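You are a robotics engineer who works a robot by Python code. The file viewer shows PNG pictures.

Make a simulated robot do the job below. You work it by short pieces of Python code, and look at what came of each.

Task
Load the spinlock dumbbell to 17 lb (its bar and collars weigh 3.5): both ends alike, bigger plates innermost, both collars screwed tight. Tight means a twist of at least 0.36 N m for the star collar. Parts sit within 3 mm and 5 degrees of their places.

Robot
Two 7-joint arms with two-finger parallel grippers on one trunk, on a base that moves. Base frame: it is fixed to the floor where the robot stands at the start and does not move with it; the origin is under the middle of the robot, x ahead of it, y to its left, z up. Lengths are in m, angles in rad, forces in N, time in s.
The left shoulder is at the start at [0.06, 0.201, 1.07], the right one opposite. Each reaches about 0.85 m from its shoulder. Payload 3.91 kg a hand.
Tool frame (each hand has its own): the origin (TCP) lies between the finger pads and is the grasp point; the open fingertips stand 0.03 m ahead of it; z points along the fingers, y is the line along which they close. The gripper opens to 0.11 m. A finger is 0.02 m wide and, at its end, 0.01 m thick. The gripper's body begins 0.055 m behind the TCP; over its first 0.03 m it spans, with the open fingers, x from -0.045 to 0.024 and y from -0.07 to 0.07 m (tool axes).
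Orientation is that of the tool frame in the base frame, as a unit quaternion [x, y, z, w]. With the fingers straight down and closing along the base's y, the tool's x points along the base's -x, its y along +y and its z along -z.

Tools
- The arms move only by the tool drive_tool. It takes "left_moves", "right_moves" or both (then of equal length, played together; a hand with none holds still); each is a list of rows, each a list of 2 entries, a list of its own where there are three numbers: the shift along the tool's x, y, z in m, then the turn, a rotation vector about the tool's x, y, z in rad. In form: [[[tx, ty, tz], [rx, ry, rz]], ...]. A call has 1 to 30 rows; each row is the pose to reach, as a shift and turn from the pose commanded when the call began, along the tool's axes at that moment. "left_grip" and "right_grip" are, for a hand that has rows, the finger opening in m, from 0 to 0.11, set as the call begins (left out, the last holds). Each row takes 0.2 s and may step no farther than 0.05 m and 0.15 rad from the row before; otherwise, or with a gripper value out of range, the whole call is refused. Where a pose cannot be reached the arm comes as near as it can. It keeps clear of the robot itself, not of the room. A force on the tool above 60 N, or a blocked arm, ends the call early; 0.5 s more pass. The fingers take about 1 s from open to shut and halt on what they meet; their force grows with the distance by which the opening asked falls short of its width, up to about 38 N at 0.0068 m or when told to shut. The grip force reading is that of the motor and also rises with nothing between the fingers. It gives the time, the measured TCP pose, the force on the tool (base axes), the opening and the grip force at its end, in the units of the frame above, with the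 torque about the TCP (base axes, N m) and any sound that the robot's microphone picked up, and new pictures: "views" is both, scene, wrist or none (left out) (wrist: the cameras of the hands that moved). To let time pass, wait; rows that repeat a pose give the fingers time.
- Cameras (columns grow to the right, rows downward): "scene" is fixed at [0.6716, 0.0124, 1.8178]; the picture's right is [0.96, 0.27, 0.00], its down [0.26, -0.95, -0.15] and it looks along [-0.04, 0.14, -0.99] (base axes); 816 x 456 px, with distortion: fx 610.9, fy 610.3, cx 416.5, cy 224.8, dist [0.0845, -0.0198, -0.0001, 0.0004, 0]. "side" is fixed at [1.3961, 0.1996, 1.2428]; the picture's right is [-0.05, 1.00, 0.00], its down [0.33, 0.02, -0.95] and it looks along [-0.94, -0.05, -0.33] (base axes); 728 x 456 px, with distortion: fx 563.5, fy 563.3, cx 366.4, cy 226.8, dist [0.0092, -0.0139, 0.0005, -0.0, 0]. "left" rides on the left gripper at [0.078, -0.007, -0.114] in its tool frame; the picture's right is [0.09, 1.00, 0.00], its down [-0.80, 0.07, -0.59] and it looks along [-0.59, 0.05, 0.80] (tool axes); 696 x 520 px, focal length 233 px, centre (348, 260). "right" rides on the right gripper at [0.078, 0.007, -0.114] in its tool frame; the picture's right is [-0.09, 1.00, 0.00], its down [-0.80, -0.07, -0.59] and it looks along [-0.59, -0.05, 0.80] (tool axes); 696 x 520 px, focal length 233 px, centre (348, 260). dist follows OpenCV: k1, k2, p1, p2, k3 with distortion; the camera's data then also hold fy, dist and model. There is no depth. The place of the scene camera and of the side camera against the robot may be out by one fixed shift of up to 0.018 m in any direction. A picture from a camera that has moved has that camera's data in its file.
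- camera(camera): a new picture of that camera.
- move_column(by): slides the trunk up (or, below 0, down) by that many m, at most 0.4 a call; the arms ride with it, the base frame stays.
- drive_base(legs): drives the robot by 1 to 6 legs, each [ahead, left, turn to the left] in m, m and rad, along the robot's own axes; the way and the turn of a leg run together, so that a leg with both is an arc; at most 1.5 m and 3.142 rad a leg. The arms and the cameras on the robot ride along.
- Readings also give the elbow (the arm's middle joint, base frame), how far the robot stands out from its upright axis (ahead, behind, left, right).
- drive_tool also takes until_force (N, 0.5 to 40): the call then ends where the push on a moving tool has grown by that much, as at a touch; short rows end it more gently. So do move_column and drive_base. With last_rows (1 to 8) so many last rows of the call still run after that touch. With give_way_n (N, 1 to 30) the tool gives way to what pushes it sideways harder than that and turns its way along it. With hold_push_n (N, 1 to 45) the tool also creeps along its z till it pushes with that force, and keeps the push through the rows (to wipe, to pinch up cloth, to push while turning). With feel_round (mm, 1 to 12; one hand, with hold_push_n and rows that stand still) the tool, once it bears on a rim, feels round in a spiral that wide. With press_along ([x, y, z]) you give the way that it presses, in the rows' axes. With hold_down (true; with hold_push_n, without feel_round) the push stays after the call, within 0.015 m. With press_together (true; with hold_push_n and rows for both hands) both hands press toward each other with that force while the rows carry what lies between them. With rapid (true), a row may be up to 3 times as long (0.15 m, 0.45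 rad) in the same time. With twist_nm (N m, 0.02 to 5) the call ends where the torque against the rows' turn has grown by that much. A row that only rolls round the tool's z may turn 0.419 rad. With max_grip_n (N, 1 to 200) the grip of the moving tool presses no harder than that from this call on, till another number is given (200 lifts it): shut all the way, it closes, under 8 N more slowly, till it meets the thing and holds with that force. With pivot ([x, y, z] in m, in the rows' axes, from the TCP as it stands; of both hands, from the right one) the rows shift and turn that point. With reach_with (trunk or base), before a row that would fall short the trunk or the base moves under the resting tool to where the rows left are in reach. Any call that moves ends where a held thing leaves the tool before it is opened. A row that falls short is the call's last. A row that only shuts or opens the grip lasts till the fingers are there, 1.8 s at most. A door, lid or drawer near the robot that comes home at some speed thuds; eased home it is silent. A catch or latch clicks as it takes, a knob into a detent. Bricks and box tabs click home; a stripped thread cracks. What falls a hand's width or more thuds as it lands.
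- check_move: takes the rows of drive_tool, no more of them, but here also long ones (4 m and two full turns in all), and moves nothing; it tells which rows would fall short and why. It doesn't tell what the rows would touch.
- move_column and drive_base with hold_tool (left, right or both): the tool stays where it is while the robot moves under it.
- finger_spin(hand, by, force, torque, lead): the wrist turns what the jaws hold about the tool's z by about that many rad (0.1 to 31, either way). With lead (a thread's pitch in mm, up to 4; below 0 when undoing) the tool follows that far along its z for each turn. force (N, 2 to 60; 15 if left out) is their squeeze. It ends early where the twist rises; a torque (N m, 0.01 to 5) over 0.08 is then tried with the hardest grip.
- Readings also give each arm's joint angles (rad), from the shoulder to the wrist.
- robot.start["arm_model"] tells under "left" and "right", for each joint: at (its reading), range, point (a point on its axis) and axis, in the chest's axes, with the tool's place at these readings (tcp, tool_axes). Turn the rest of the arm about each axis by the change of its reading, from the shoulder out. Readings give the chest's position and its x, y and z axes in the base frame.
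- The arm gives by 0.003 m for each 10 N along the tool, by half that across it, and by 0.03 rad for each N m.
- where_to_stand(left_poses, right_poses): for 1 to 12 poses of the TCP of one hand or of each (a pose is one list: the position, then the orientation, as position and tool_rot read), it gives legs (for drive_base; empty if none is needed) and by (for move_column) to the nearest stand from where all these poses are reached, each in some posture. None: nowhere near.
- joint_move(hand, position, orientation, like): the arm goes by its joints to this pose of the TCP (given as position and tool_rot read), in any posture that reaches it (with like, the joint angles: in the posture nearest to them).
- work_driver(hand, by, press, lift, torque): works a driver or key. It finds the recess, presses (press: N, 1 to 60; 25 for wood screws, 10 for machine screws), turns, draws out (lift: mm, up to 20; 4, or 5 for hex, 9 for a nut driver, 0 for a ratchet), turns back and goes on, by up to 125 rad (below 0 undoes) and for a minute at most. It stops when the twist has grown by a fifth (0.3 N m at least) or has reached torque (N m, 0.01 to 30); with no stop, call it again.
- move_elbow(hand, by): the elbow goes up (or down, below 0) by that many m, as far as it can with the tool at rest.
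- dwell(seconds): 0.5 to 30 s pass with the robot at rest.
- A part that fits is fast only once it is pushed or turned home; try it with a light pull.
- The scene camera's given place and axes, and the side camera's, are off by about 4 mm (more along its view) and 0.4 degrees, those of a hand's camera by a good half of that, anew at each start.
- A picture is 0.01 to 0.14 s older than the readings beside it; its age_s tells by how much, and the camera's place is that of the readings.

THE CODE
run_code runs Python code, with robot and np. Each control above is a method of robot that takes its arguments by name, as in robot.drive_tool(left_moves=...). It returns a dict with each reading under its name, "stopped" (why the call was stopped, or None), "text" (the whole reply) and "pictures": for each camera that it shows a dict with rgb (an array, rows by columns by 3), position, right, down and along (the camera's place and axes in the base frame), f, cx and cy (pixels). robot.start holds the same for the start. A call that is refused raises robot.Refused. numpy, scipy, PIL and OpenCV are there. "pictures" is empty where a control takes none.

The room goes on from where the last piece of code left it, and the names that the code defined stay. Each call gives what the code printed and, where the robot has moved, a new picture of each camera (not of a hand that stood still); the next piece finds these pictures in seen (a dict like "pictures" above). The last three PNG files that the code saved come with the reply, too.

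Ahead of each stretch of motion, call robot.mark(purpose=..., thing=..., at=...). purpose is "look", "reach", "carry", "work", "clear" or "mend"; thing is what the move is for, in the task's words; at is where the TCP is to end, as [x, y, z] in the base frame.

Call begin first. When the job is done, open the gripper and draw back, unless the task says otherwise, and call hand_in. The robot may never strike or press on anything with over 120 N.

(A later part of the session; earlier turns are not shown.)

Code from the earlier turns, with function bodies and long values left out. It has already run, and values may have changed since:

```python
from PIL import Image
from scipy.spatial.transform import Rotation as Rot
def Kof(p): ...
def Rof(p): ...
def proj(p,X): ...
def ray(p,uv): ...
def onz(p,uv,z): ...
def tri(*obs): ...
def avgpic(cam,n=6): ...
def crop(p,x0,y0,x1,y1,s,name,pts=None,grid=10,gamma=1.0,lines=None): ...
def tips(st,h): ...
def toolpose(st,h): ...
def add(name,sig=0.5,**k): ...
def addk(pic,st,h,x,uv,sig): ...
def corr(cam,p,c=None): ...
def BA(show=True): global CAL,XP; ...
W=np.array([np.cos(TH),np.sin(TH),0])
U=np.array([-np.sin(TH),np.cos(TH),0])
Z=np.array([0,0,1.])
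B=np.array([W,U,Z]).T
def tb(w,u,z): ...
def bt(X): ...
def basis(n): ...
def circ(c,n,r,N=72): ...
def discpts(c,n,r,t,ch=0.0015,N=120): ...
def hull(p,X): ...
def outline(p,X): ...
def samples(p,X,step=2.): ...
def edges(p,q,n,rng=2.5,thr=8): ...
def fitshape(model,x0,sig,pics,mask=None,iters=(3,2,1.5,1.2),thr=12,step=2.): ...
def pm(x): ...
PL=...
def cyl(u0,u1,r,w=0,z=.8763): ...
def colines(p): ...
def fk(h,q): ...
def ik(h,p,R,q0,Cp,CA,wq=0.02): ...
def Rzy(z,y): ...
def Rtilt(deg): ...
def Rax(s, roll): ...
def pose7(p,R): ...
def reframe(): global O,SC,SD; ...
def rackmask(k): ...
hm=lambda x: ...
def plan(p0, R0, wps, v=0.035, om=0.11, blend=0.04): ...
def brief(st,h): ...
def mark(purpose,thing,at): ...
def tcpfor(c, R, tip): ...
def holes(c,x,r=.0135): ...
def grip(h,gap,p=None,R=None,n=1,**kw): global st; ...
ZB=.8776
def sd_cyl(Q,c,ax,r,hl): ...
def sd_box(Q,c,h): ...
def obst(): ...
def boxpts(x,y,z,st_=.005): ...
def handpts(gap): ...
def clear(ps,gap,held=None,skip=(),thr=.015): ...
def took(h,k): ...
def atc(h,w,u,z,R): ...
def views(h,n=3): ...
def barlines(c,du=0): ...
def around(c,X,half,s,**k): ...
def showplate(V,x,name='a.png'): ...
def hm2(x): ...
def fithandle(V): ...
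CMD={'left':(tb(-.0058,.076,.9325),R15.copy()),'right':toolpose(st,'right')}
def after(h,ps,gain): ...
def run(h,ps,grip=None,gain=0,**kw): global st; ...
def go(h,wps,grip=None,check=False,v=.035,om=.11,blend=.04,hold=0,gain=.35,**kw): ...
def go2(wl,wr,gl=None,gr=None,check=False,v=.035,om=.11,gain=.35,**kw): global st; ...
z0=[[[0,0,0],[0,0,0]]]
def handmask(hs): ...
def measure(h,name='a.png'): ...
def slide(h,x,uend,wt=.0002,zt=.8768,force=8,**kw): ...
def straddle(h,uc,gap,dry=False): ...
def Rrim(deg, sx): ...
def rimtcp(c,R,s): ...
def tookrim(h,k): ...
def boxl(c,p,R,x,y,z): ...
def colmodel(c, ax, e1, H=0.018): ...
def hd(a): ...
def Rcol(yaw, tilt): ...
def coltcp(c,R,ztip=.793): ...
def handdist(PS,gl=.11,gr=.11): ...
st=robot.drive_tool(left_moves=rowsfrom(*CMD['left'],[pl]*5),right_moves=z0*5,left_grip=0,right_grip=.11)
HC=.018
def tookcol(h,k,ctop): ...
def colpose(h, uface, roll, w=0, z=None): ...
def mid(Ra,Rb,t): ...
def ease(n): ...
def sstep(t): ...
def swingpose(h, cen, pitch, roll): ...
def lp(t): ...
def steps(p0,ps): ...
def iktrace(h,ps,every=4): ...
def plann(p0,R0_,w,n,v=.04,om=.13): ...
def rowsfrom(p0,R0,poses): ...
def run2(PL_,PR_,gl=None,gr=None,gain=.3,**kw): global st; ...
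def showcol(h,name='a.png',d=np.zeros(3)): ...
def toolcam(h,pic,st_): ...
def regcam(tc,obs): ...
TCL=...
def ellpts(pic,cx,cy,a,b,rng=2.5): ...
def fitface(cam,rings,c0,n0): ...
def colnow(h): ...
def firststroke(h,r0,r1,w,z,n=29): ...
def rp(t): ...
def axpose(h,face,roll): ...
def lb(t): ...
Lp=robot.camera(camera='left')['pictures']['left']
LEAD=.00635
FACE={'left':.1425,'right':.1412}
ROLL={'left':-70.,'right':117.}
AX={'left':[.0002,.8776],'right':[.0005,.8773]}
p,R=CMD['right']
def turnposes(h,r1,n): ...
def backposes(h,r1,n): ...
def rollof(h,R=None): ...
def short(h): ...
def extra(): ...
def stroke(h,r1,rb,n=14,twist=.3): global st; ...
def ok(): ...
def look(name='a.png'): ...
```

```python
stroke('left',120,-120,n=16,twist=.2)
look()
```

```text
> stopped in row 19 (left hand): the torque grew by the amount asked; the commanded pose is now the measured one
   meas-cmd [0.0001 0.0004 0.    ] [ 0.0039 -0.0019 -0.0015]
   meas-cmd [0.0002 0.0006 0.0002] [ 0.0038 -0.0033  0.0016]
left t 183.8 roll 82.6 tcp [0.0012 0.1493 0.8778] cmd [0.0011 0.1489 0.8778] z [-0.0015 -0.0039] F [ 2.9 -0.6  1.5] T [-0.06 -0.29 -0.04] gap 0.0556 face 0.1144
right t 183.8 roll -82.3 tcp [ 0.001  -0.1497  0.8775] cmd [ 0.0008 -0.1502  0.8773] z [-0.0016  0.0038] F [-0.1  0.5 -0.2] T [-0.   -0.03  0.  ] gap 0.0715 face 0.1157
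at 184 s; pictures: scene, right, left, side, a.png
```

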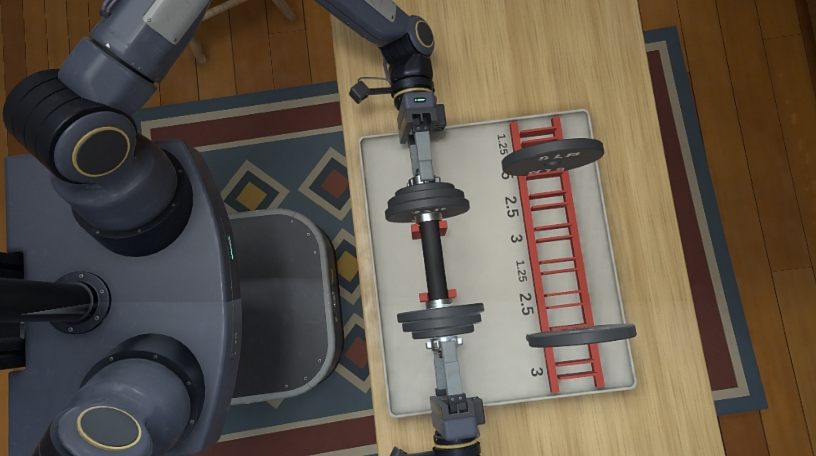

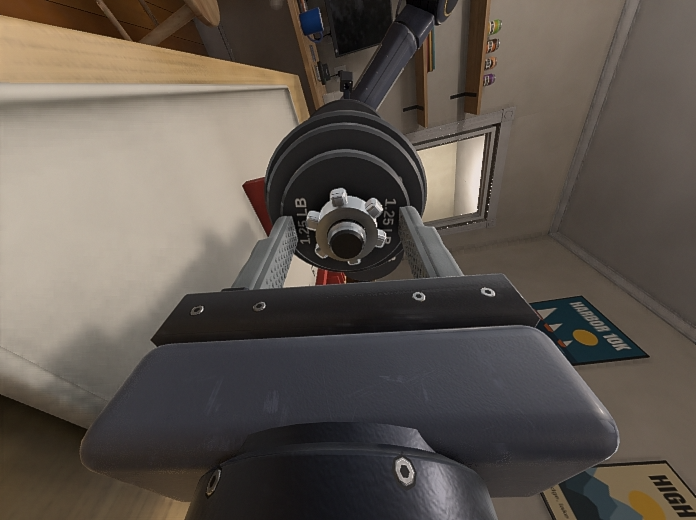

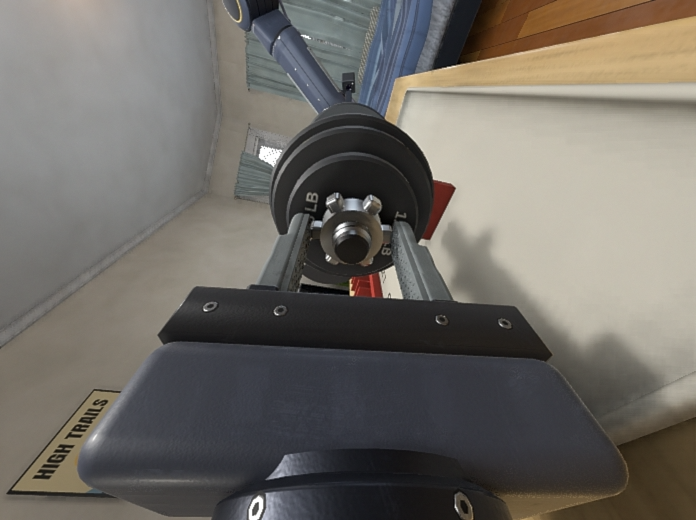

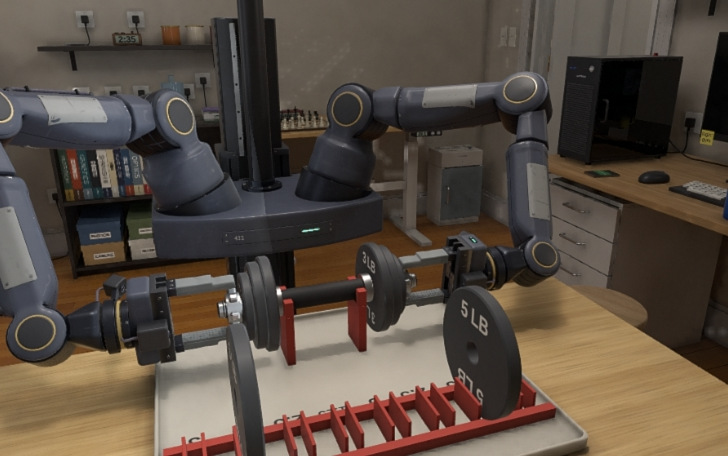

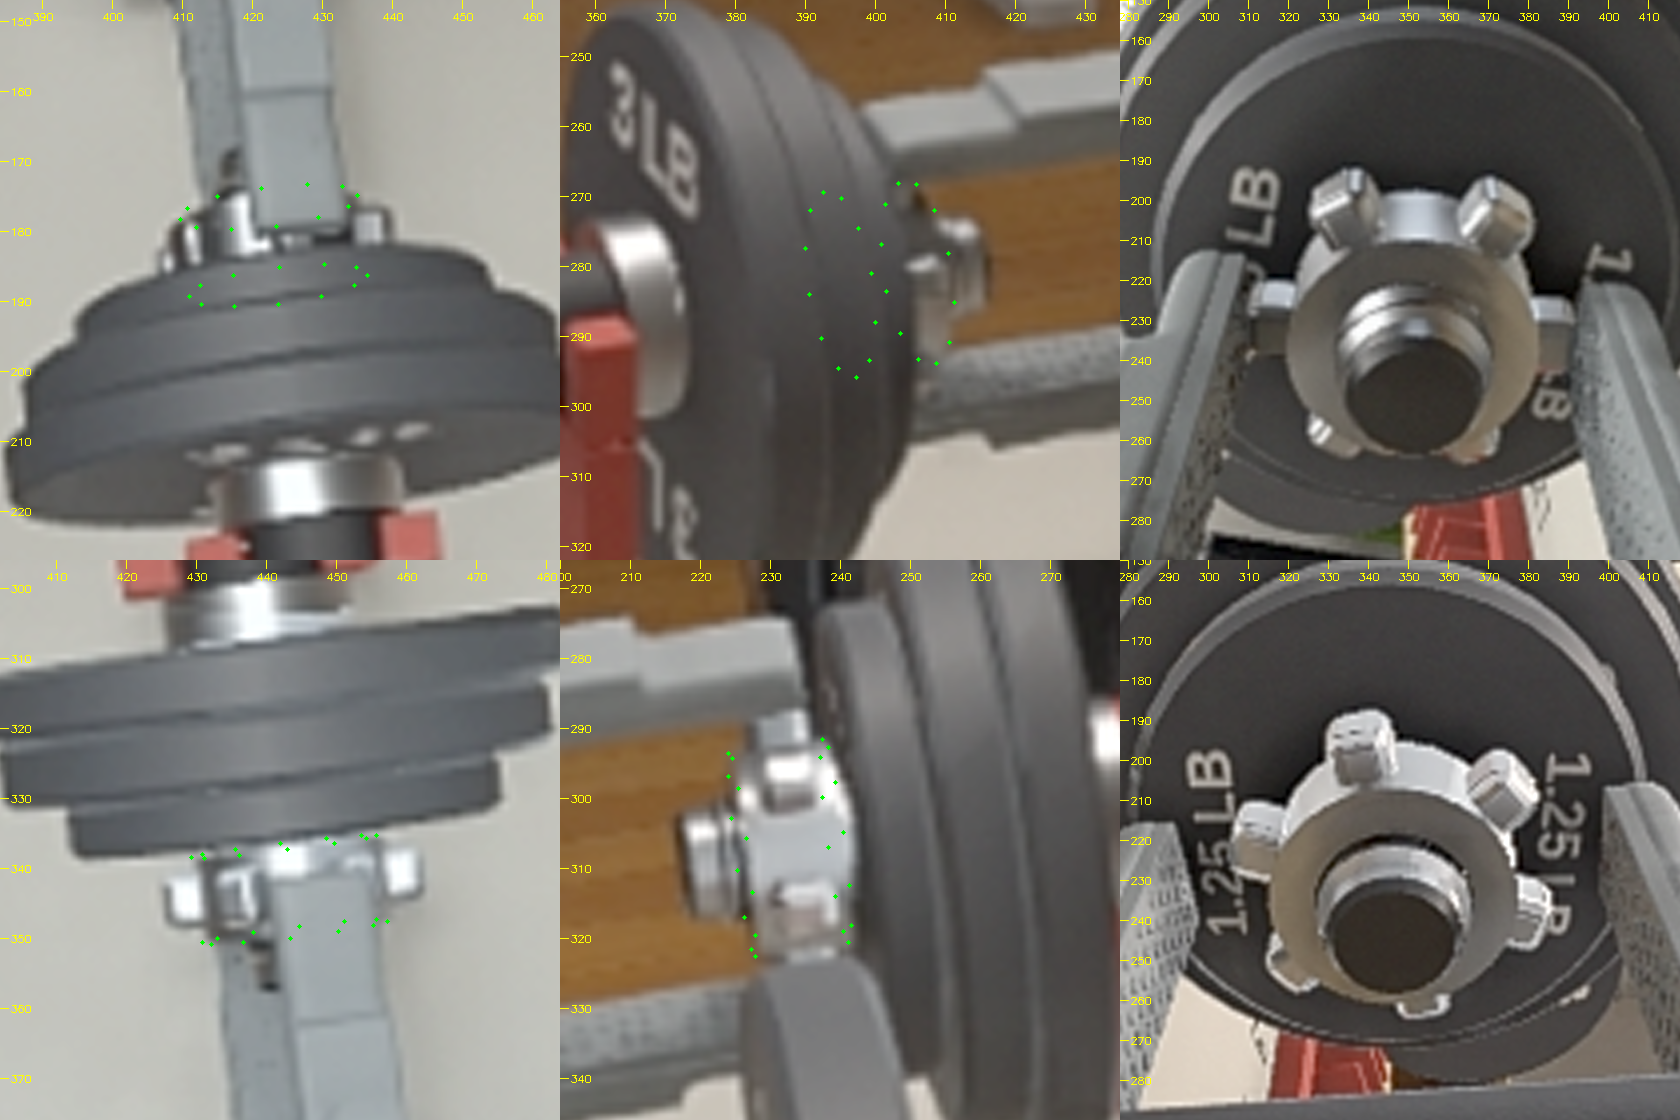

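```python
AX['right']=[.0014,.8773]
mark('work','star collar',axpose('right',.1140,0)[0])
n=4
PLk=turnposes('left',ROLL['left']+.6,n);PRk=backposes('right',-61,n)
run2(PLk,PRk,gain=0);ROLL['left']+=.6;ROLL['right']=-61.
def slowturn(h,deg,step,twist,close=False):
    global st
    s=1 if h=='left' else -1;p,R=CMD[h];n=int(np.ceil(np.radians(deg)/step))
    ps=[(p-U*s*LEAD*deg/360*t,R@Rot.from_rotvec([0,0,np.radians(deg*t)]).as_matrix()) for t in np.arange(1,n+1)/n]
    rows=rowsfrom(p,R,ps);a={}
    if close: rows=z0*3+rows;a[h+'_grip']=0
    if twist:a['twist_nm']=twist
    else: rows+=[rows[-1]]*2
    st=robot.drive_tool(**{h+'_moves':rows},**a);extra()
    after(h,ps,0);r=rollof(h,CMD[h][1]);FACE[h]-=LEAD*(r-ROLL[h])/360;ROLL[h]=r
    short('left');short('right')
slowturn('right',105,.07,.3,close=True)
look()
```

```text
left t 185.2 stop: None | tcp [0.0011 0.1494 0.8778] z [-0.0011 -1.     -0.002 ] y [-0.1263  0.0021 -0.992 ]
   F [ 1.6 -0.  -0.4] T [-0.046 -0.165 -0.12 ] gap 0.0556 grip 38.0 q [0.749, 1.222, 0.457, 1.422, 0.639, 1.279, -0.74] elbow [-0.2   0.45  1.1 ]
   > left joints allow a turn about the tool's z of: [3.316, -4.014]
   > right joints allow a turn about the tool's z of: [3.665, -3.665]
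   meas-cmd [-0.      0.0005  0.    ] [ 0.002   0.0062 -0.001 ]
right t 185.2 stop: None | tcp [-0.0005 -0.1502  0.8771] z [0.0012 1.     0.0061] y [ 0.4806 -0.0059  0.8769]
   F [-0.1  0.3 -0.1] T [-0.009  0.004  0.01 ] gap 0.0715 grip 0.0 q [0.634, 1.185, 0.271, 1.419, 0.801, 1.368, -0.464] elbow [-0.18 -0.42  1.12]
   > left joints allow a turn about the tool's z of: [3.316, -4.014]
   > right joints allow a turn about the tool's z of: [3.665, -3.665]
   meas-cmd [-0.0019  0.     -0.0002] [ 0.0061 -0.0048 -0.0012]
   meas-cmd [0.0012 0.0009 0.001 ] [ 0.0008 -0.0105 -0.0088]
left t 192.0 roll 82.7 tcp [0.0012 0.1494 0.8778] cmd [0.0011 0.1489 0.8778] z [-0.0011 -0.002 ] F [ 0.5 -0.9  0.4] T [ 0.07 -0.09  0.09] gap 0.0556 face 0.1144
right t 192.0 roll 43.4 tcp [ 0.0026 -0.1475  0.8783] cmd [ 0.0014 -0.1484  0.8773] z [0.0088 0.0008] F [ 2.4 -0.9  2.9] T [-0.05 -0.1  -0.37] gap 0.055 face 0.1139
at 192 s; pictures: scene, right, side, a.png
```

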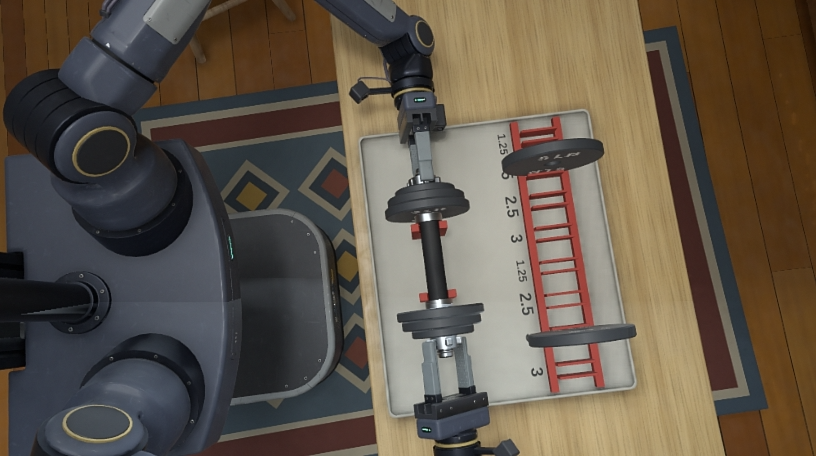

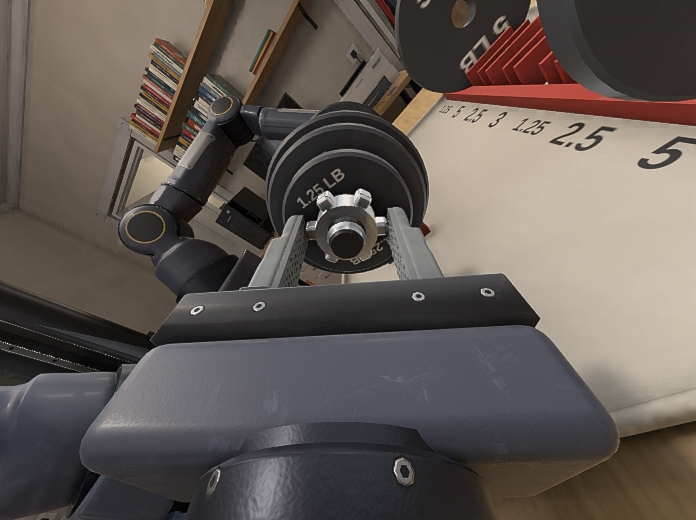

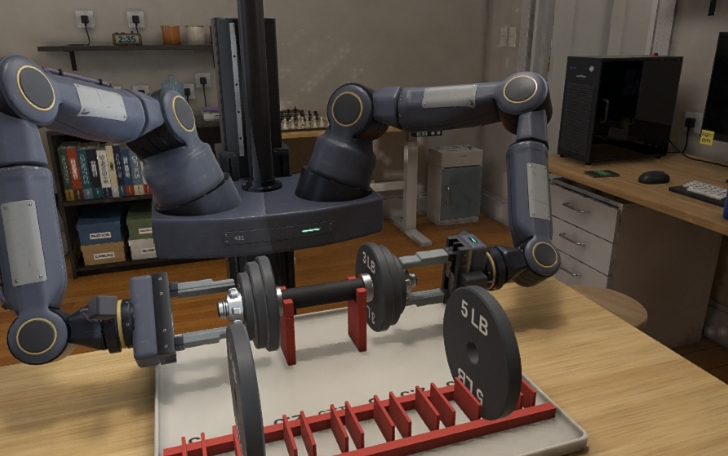

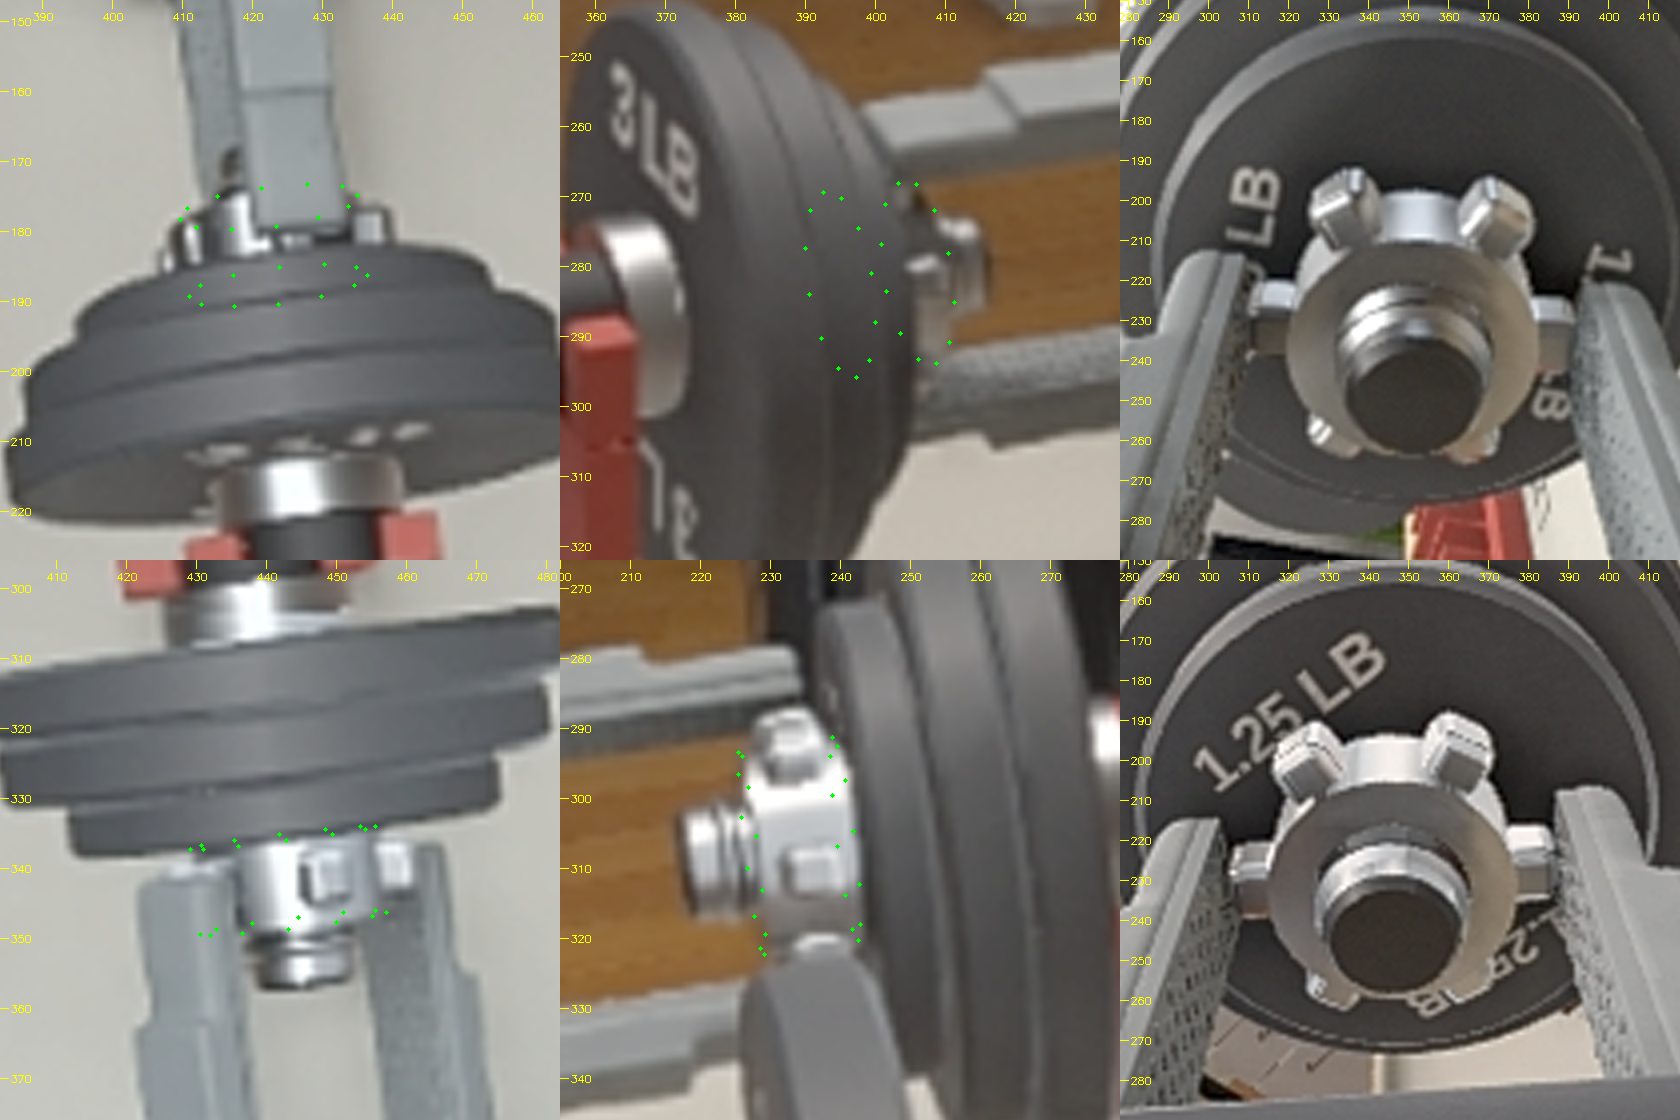

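```python
slowturn('right',60,.04,.3)
look()
```

```text
> stopped in row 12 (right hand): the torque grew by the amount asked; the commanded pose is now the measured one
   meas-cmd [-0.0009 -0.0005  0.0011] [ 0.0037  0.0003 -0.005 ]
left t 194.6 roll 83.2 tcp [0.0011 0.1494 0.8777] cmd [0.0011 0.1489 0.8778] z [-0.0027 -0.0019] F [ 0.7 -0.9  0.3] T [ 0.01 -0.39 -0.08] gap 0.0556 face 0.1144
right t 194.6 roll 65.6 tcp [ 0.0005 -0.1485  0.8784] cmd [ 0.0014 -0.148   0.8773] z [0.005  0.0037] F [ 0.8 -1.2 -0.2] T [0.1  0.28 0.15] gap 0.055 face 0.1135
at 195 s; pictures: scene, right, side, a.png
```

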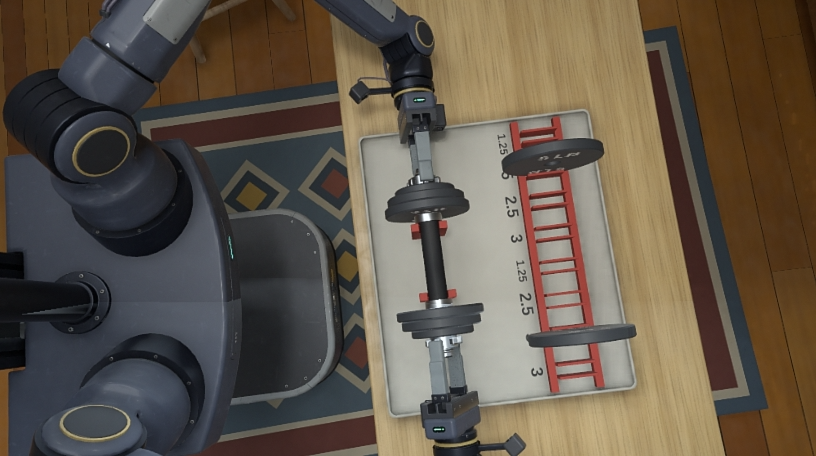

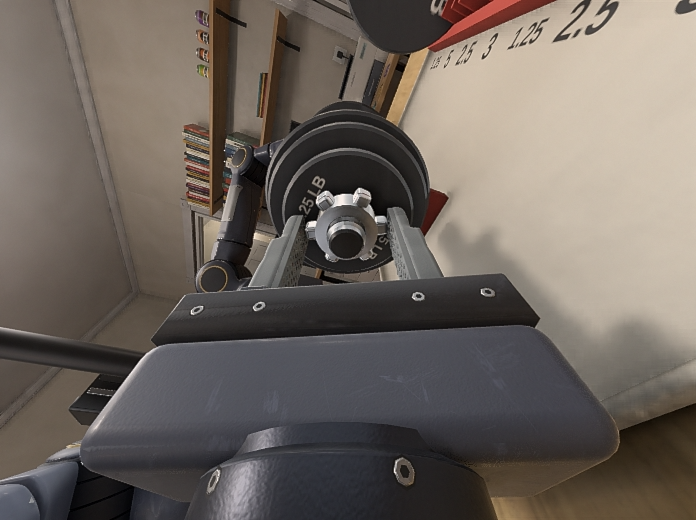

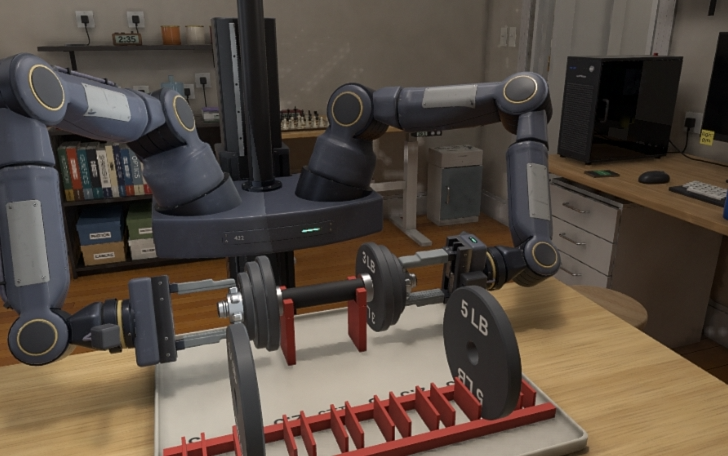

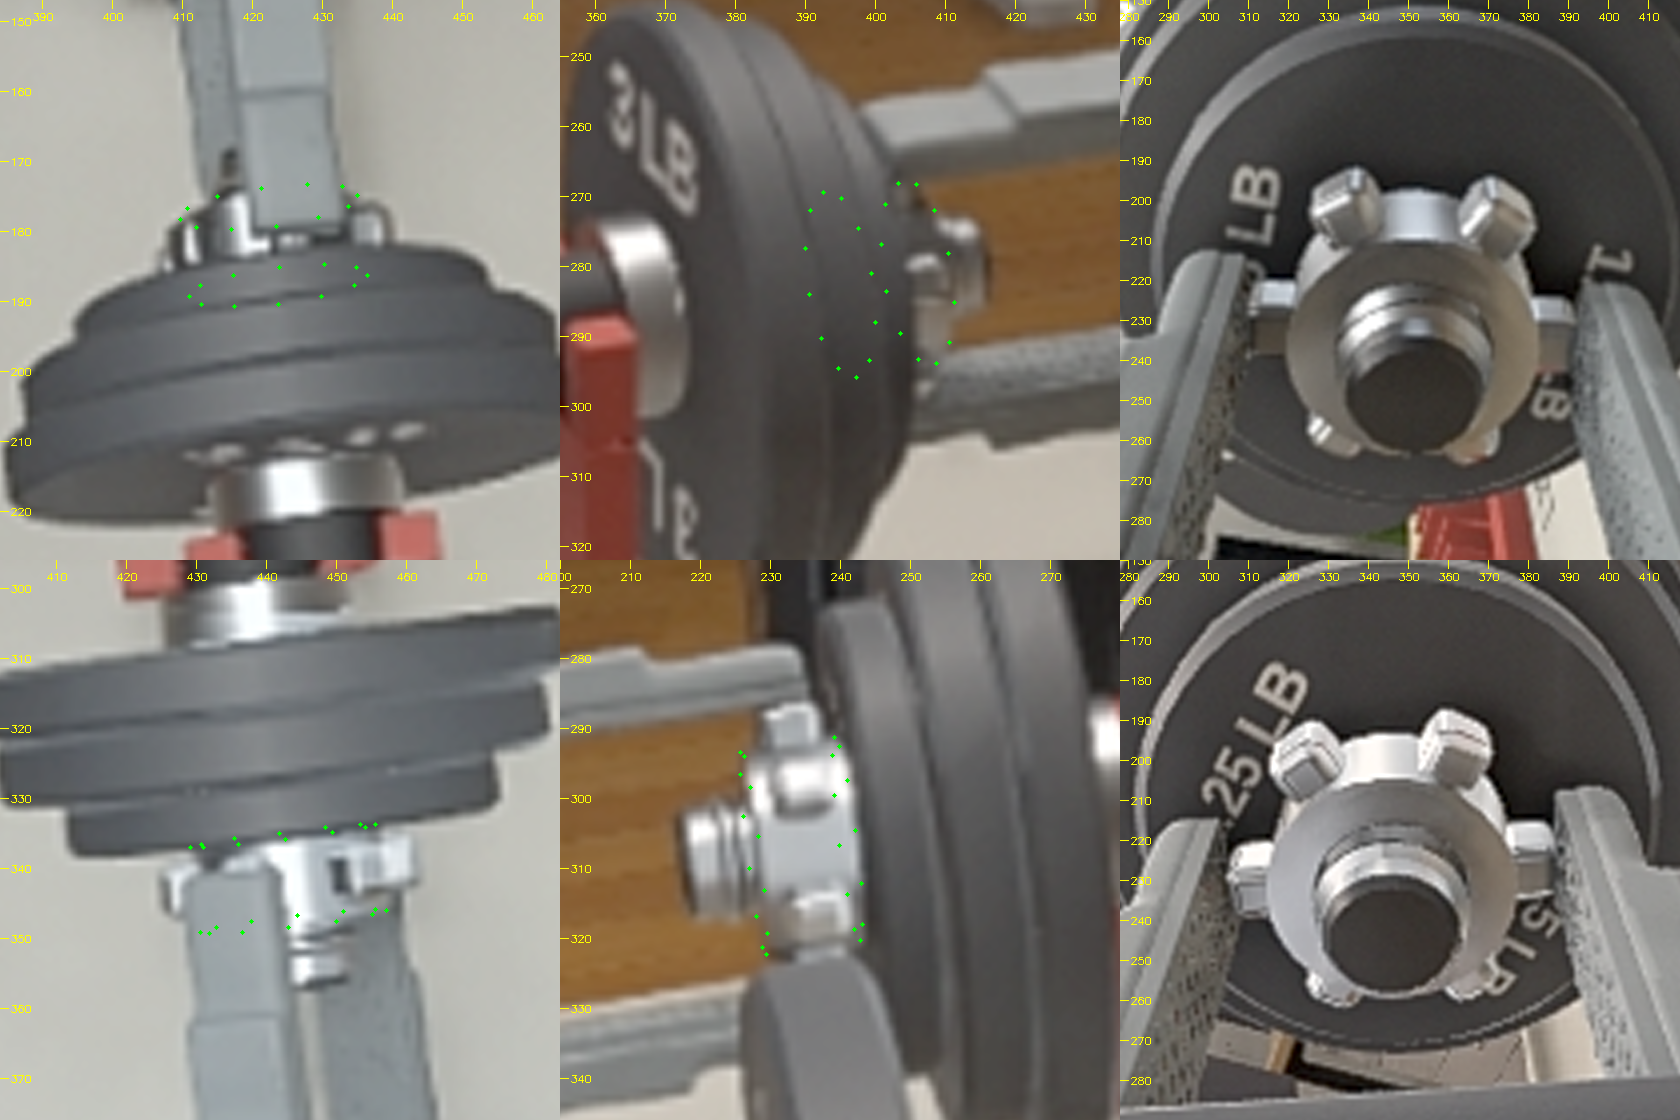

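```python
def both(dl,dr,n=5):
    global st
    P_={'left':turnposes('left',ROLL['left']+dl,n),'right':turnposes('right',ROLL['right']+dr,n)}
    for k in P_:P_[k]+=[P_[k][-1]]
    st=robot.drive_tool(**{k+'_moves':rowsfrom(*CMD[k],P_[k]) for k in P_});extra()
    for k,d in(('left',dl),('right',dr)):CMD[k]=P_[k][-1];ROLL[k]+=d;FACE[k]-=LEAD*d/360;short(k)
both(2.8,2.5)
```

```text
left t 196.5 roll 84.0 tcp [0.0009 0.1494 0.8777] cmd [0.0011 0.1488 0.8778] z [ 0.0001 -0.0021] F [0.7 4.1 0.4] T [ 0.11  0.67 -0.05] gap 0.0556 face 0.1144
right t 196.5 roll 66.4 tcp [ 0.0005 -0.1485  0.8785] cmd [ 0.0014 -0.148   0.8773] z [ 0.0054 -0.0008] F [ 0.1 -1.8 -0.3] T [-0.14 -0.58  0.07] gap 0.055 face 0.1135
at 197 s; pictures: scene, side
```

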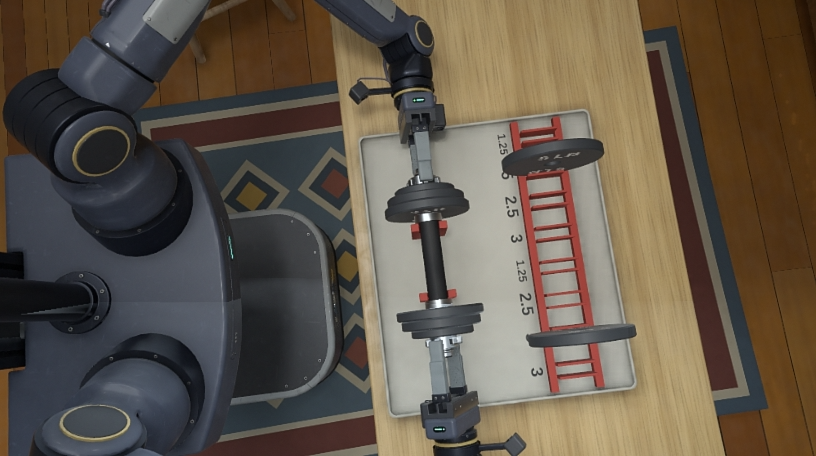

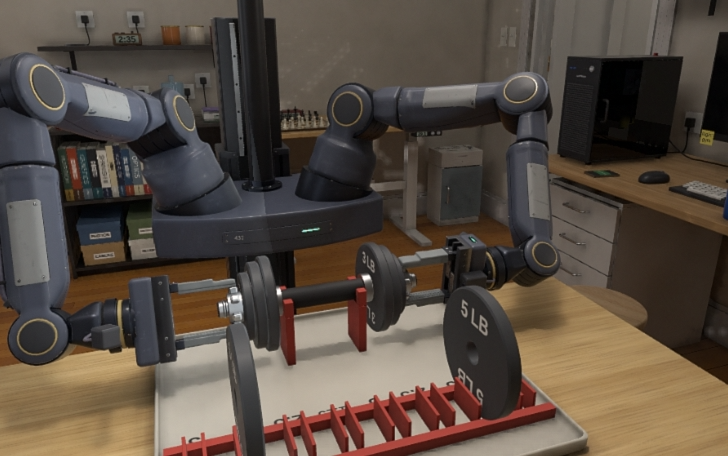

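```python
pL,RLf=CMD['left'];pR,RRf=CMD['right']
wl=[(pL+U*.055,RLf,.02),(pL+U*.085+Z*.10-W*.04,RLf)]
wr=[(pR-U*.055,RRf,.02),(pR-U*.085+Z*.10-W*.04,RRf)]
mark('clear','star collars',wl[-1][0])
st=robot.drive_tool(left_moves=z0,right_moves=z0,left_grip=.085,right_grip=.085);extra();short('left');short('right')
assert min(st['left_finger_gap'],st['right_finger_gap'])>.075
PS=go2(wl,wr,check=True,v=.025)
for h in PS:clear(PS[h],.085)
go2(wl,wr,v=.025)
sc=corr('scene',avgpic('scene',4));sd=corr('side',avgpic('side',4))
crop(sc,370,150,500,370,6,'a.png',gamma=.7)
crop(sd,205,230,450,370,6,'b.png',gamma=.7)
for k in('5a','5b'):
    print(k,fitshape(pm,PL[k],[.001,.002,.001,.0001,.0001,.02],[sc,sd],lambda p,q,X:X[:,2]>.84,iters=(1.5,1.2),step=1)[0],PL[k])
```

```text
left t 198.6 roll 85.5 tcp [0.0019 0.1483 0.8779] cmd [0.0011 0.1488 0.8778] z [-0.0004 -0.0068] F [0.2 0.  0.6] T [-0.01 -0.02 -0.03] gap 0.0854 face 0.1144
right t 198.6 roll 67.4 tcp [ 0.0017 -0.1494  0.8785] cmd [ 0.0014 -0.148   0.8773] z [0.0066 0.003 ] F [-0.3  0.3  0.1] T [-0.01  0.03 -0.03] gap 0.0855 face 0.1135
9 every row is in reach
clearances {('finger', '1.25a'): (0.0147, 0.0)}
clearances {('finger', '1.25b'): (0.0138, 0.0)}
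left t 200.8 stop: None | tcp [-0.0372  0.2345  0.9781] z [ 0.0011 -1.     -0.0044] y [-0.0798  0.0043 -0.9968]
   F [0.3 0.4 0.4] T [-0.017 -0.015 -0.03 ] gap 0.0854 grip 0.1 q [0.904, 0.906, 0.492, 1.553, 0.642, 1.47, -0.689] elbow [-0.26  0.47  1.19]
   > left joints allow a turn about the tool's z of: [3.491, -4.014]
   > right joints allow a turn about the tool's z of: [1.396, -6.109]
   meas-cmd [0.0017 0.0007 0.0003] [0.0044 0.0083 0.0011]
right t 200.8 stop: None | tcp [-0.0401 -0.2326  0.9781] z [0.0066 1.     0.003 ] y [ 0.3836  0.0003 -0.9235]
   F [-1.1  0.2  0.1] T [-0.017 -0.015  0.   ] gap 0.0855 grip 0.1 q [0.489, 0.848, -0.14, 1.566, 0.977, 1.723, 1.726] elbow [-0.2  -0.39  1.24]
   > left joints allow a turn about the tool's z of: [3.491, -4.014]
   > right joints allow a turn about the tool's z of: [1.396, -6.109]
   meas-cmd [-0.0015  0.0004  0.0008] [ 0.003  -0.0107 -0.0066]
5a [ 0.2052  0.138   0.8736  0.0786  0.0153 -0.0022] [ 0.2053  0.1381  0.8736  0.0785  0.0152 -0.0016]
5b [ 0.2042 -0.1372  0.8719  0.0785  0.0165 -0.002 ] [ 0.2049 -0.137   0.8736  0.0785  0.0155  0.    ]
at 201 s; pictures: scene, right, left, side, a.png, b.png
```

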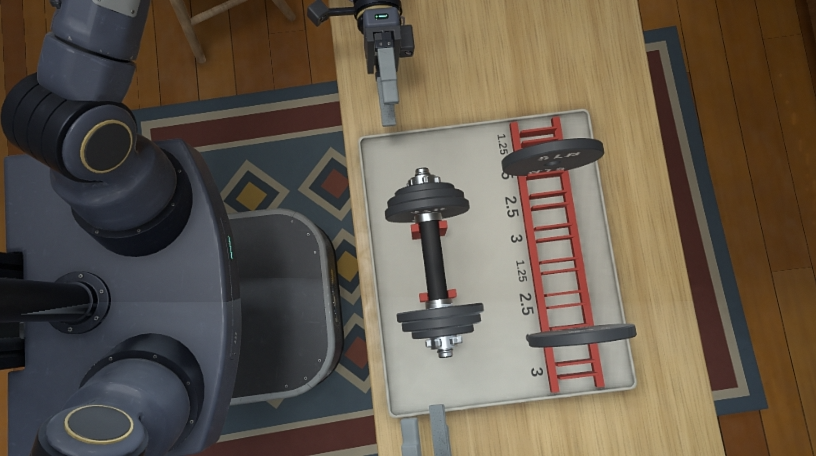

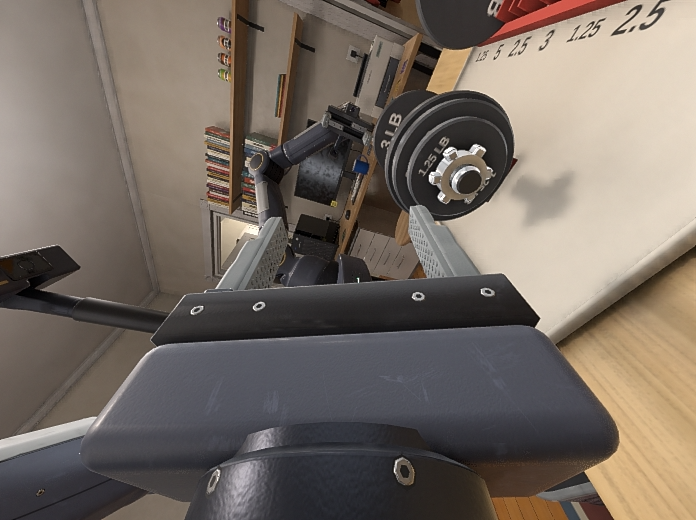

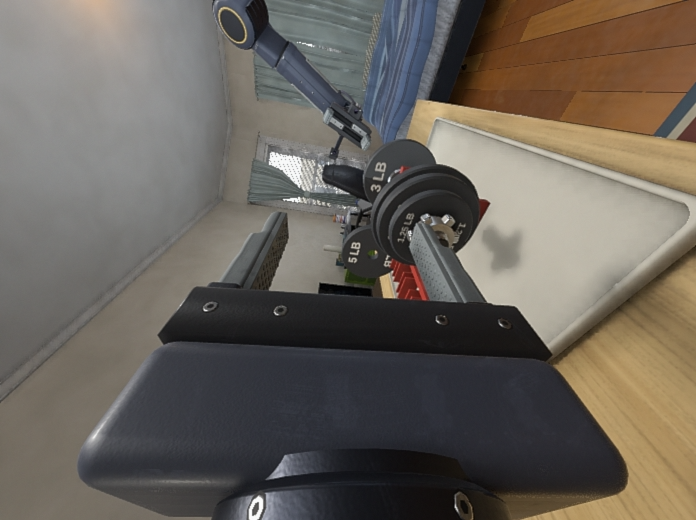

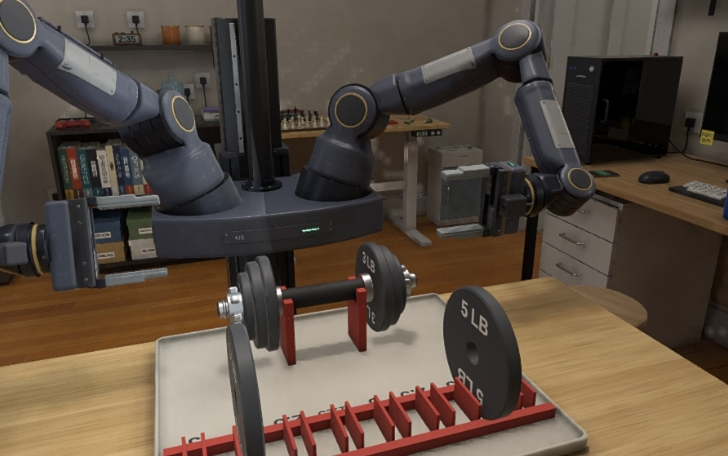

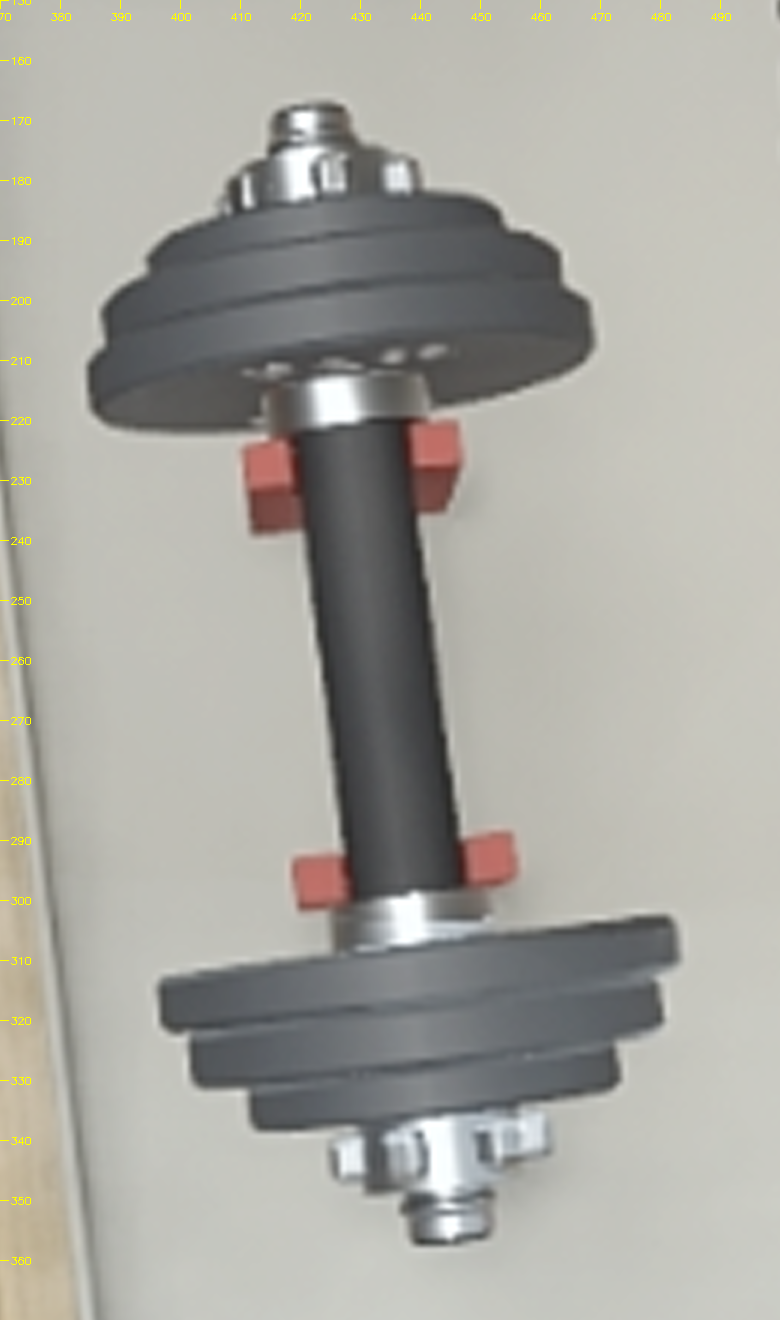

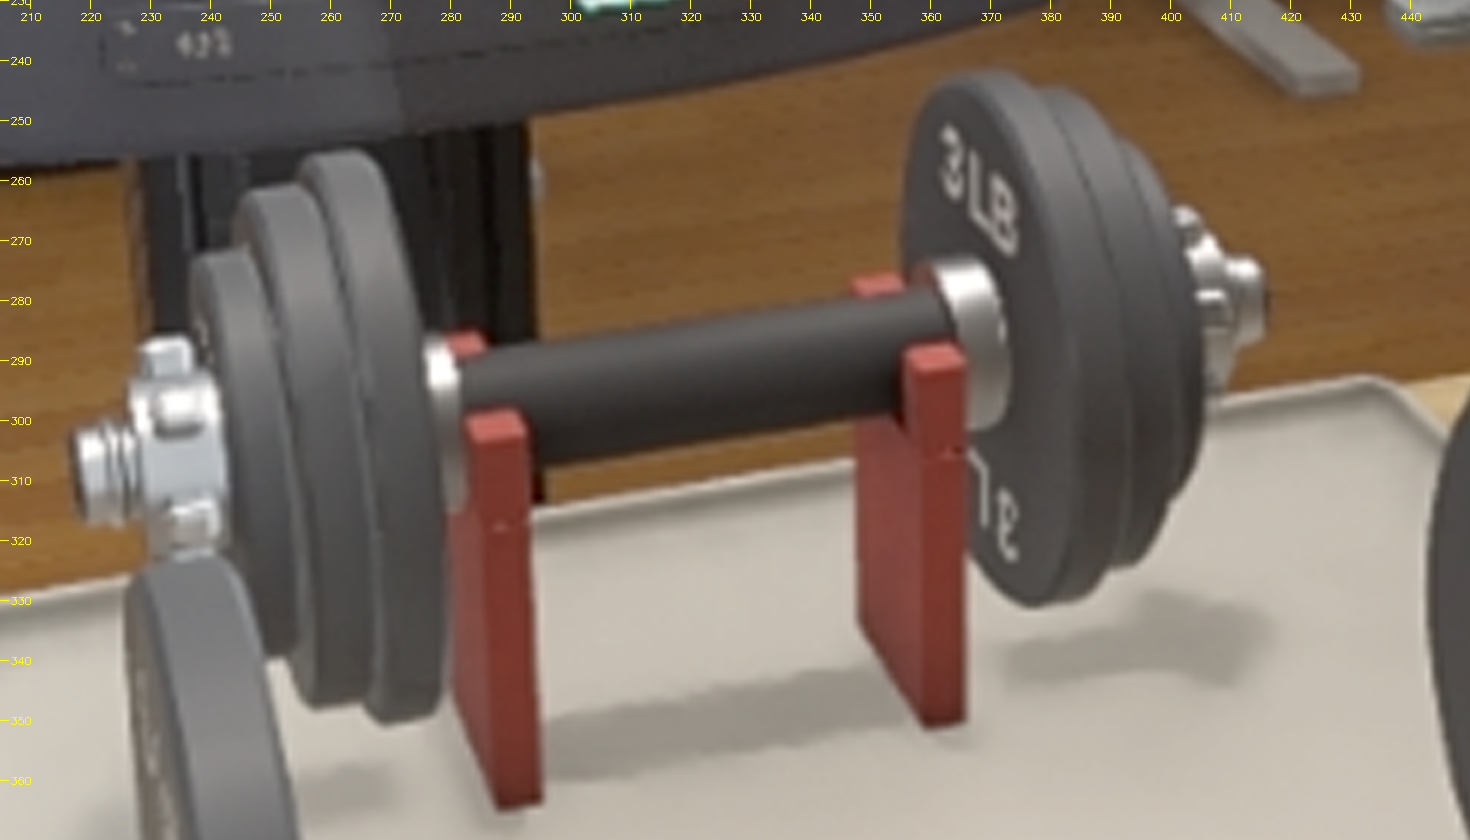

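Request:
hand_in()

```text
Handed in.
```

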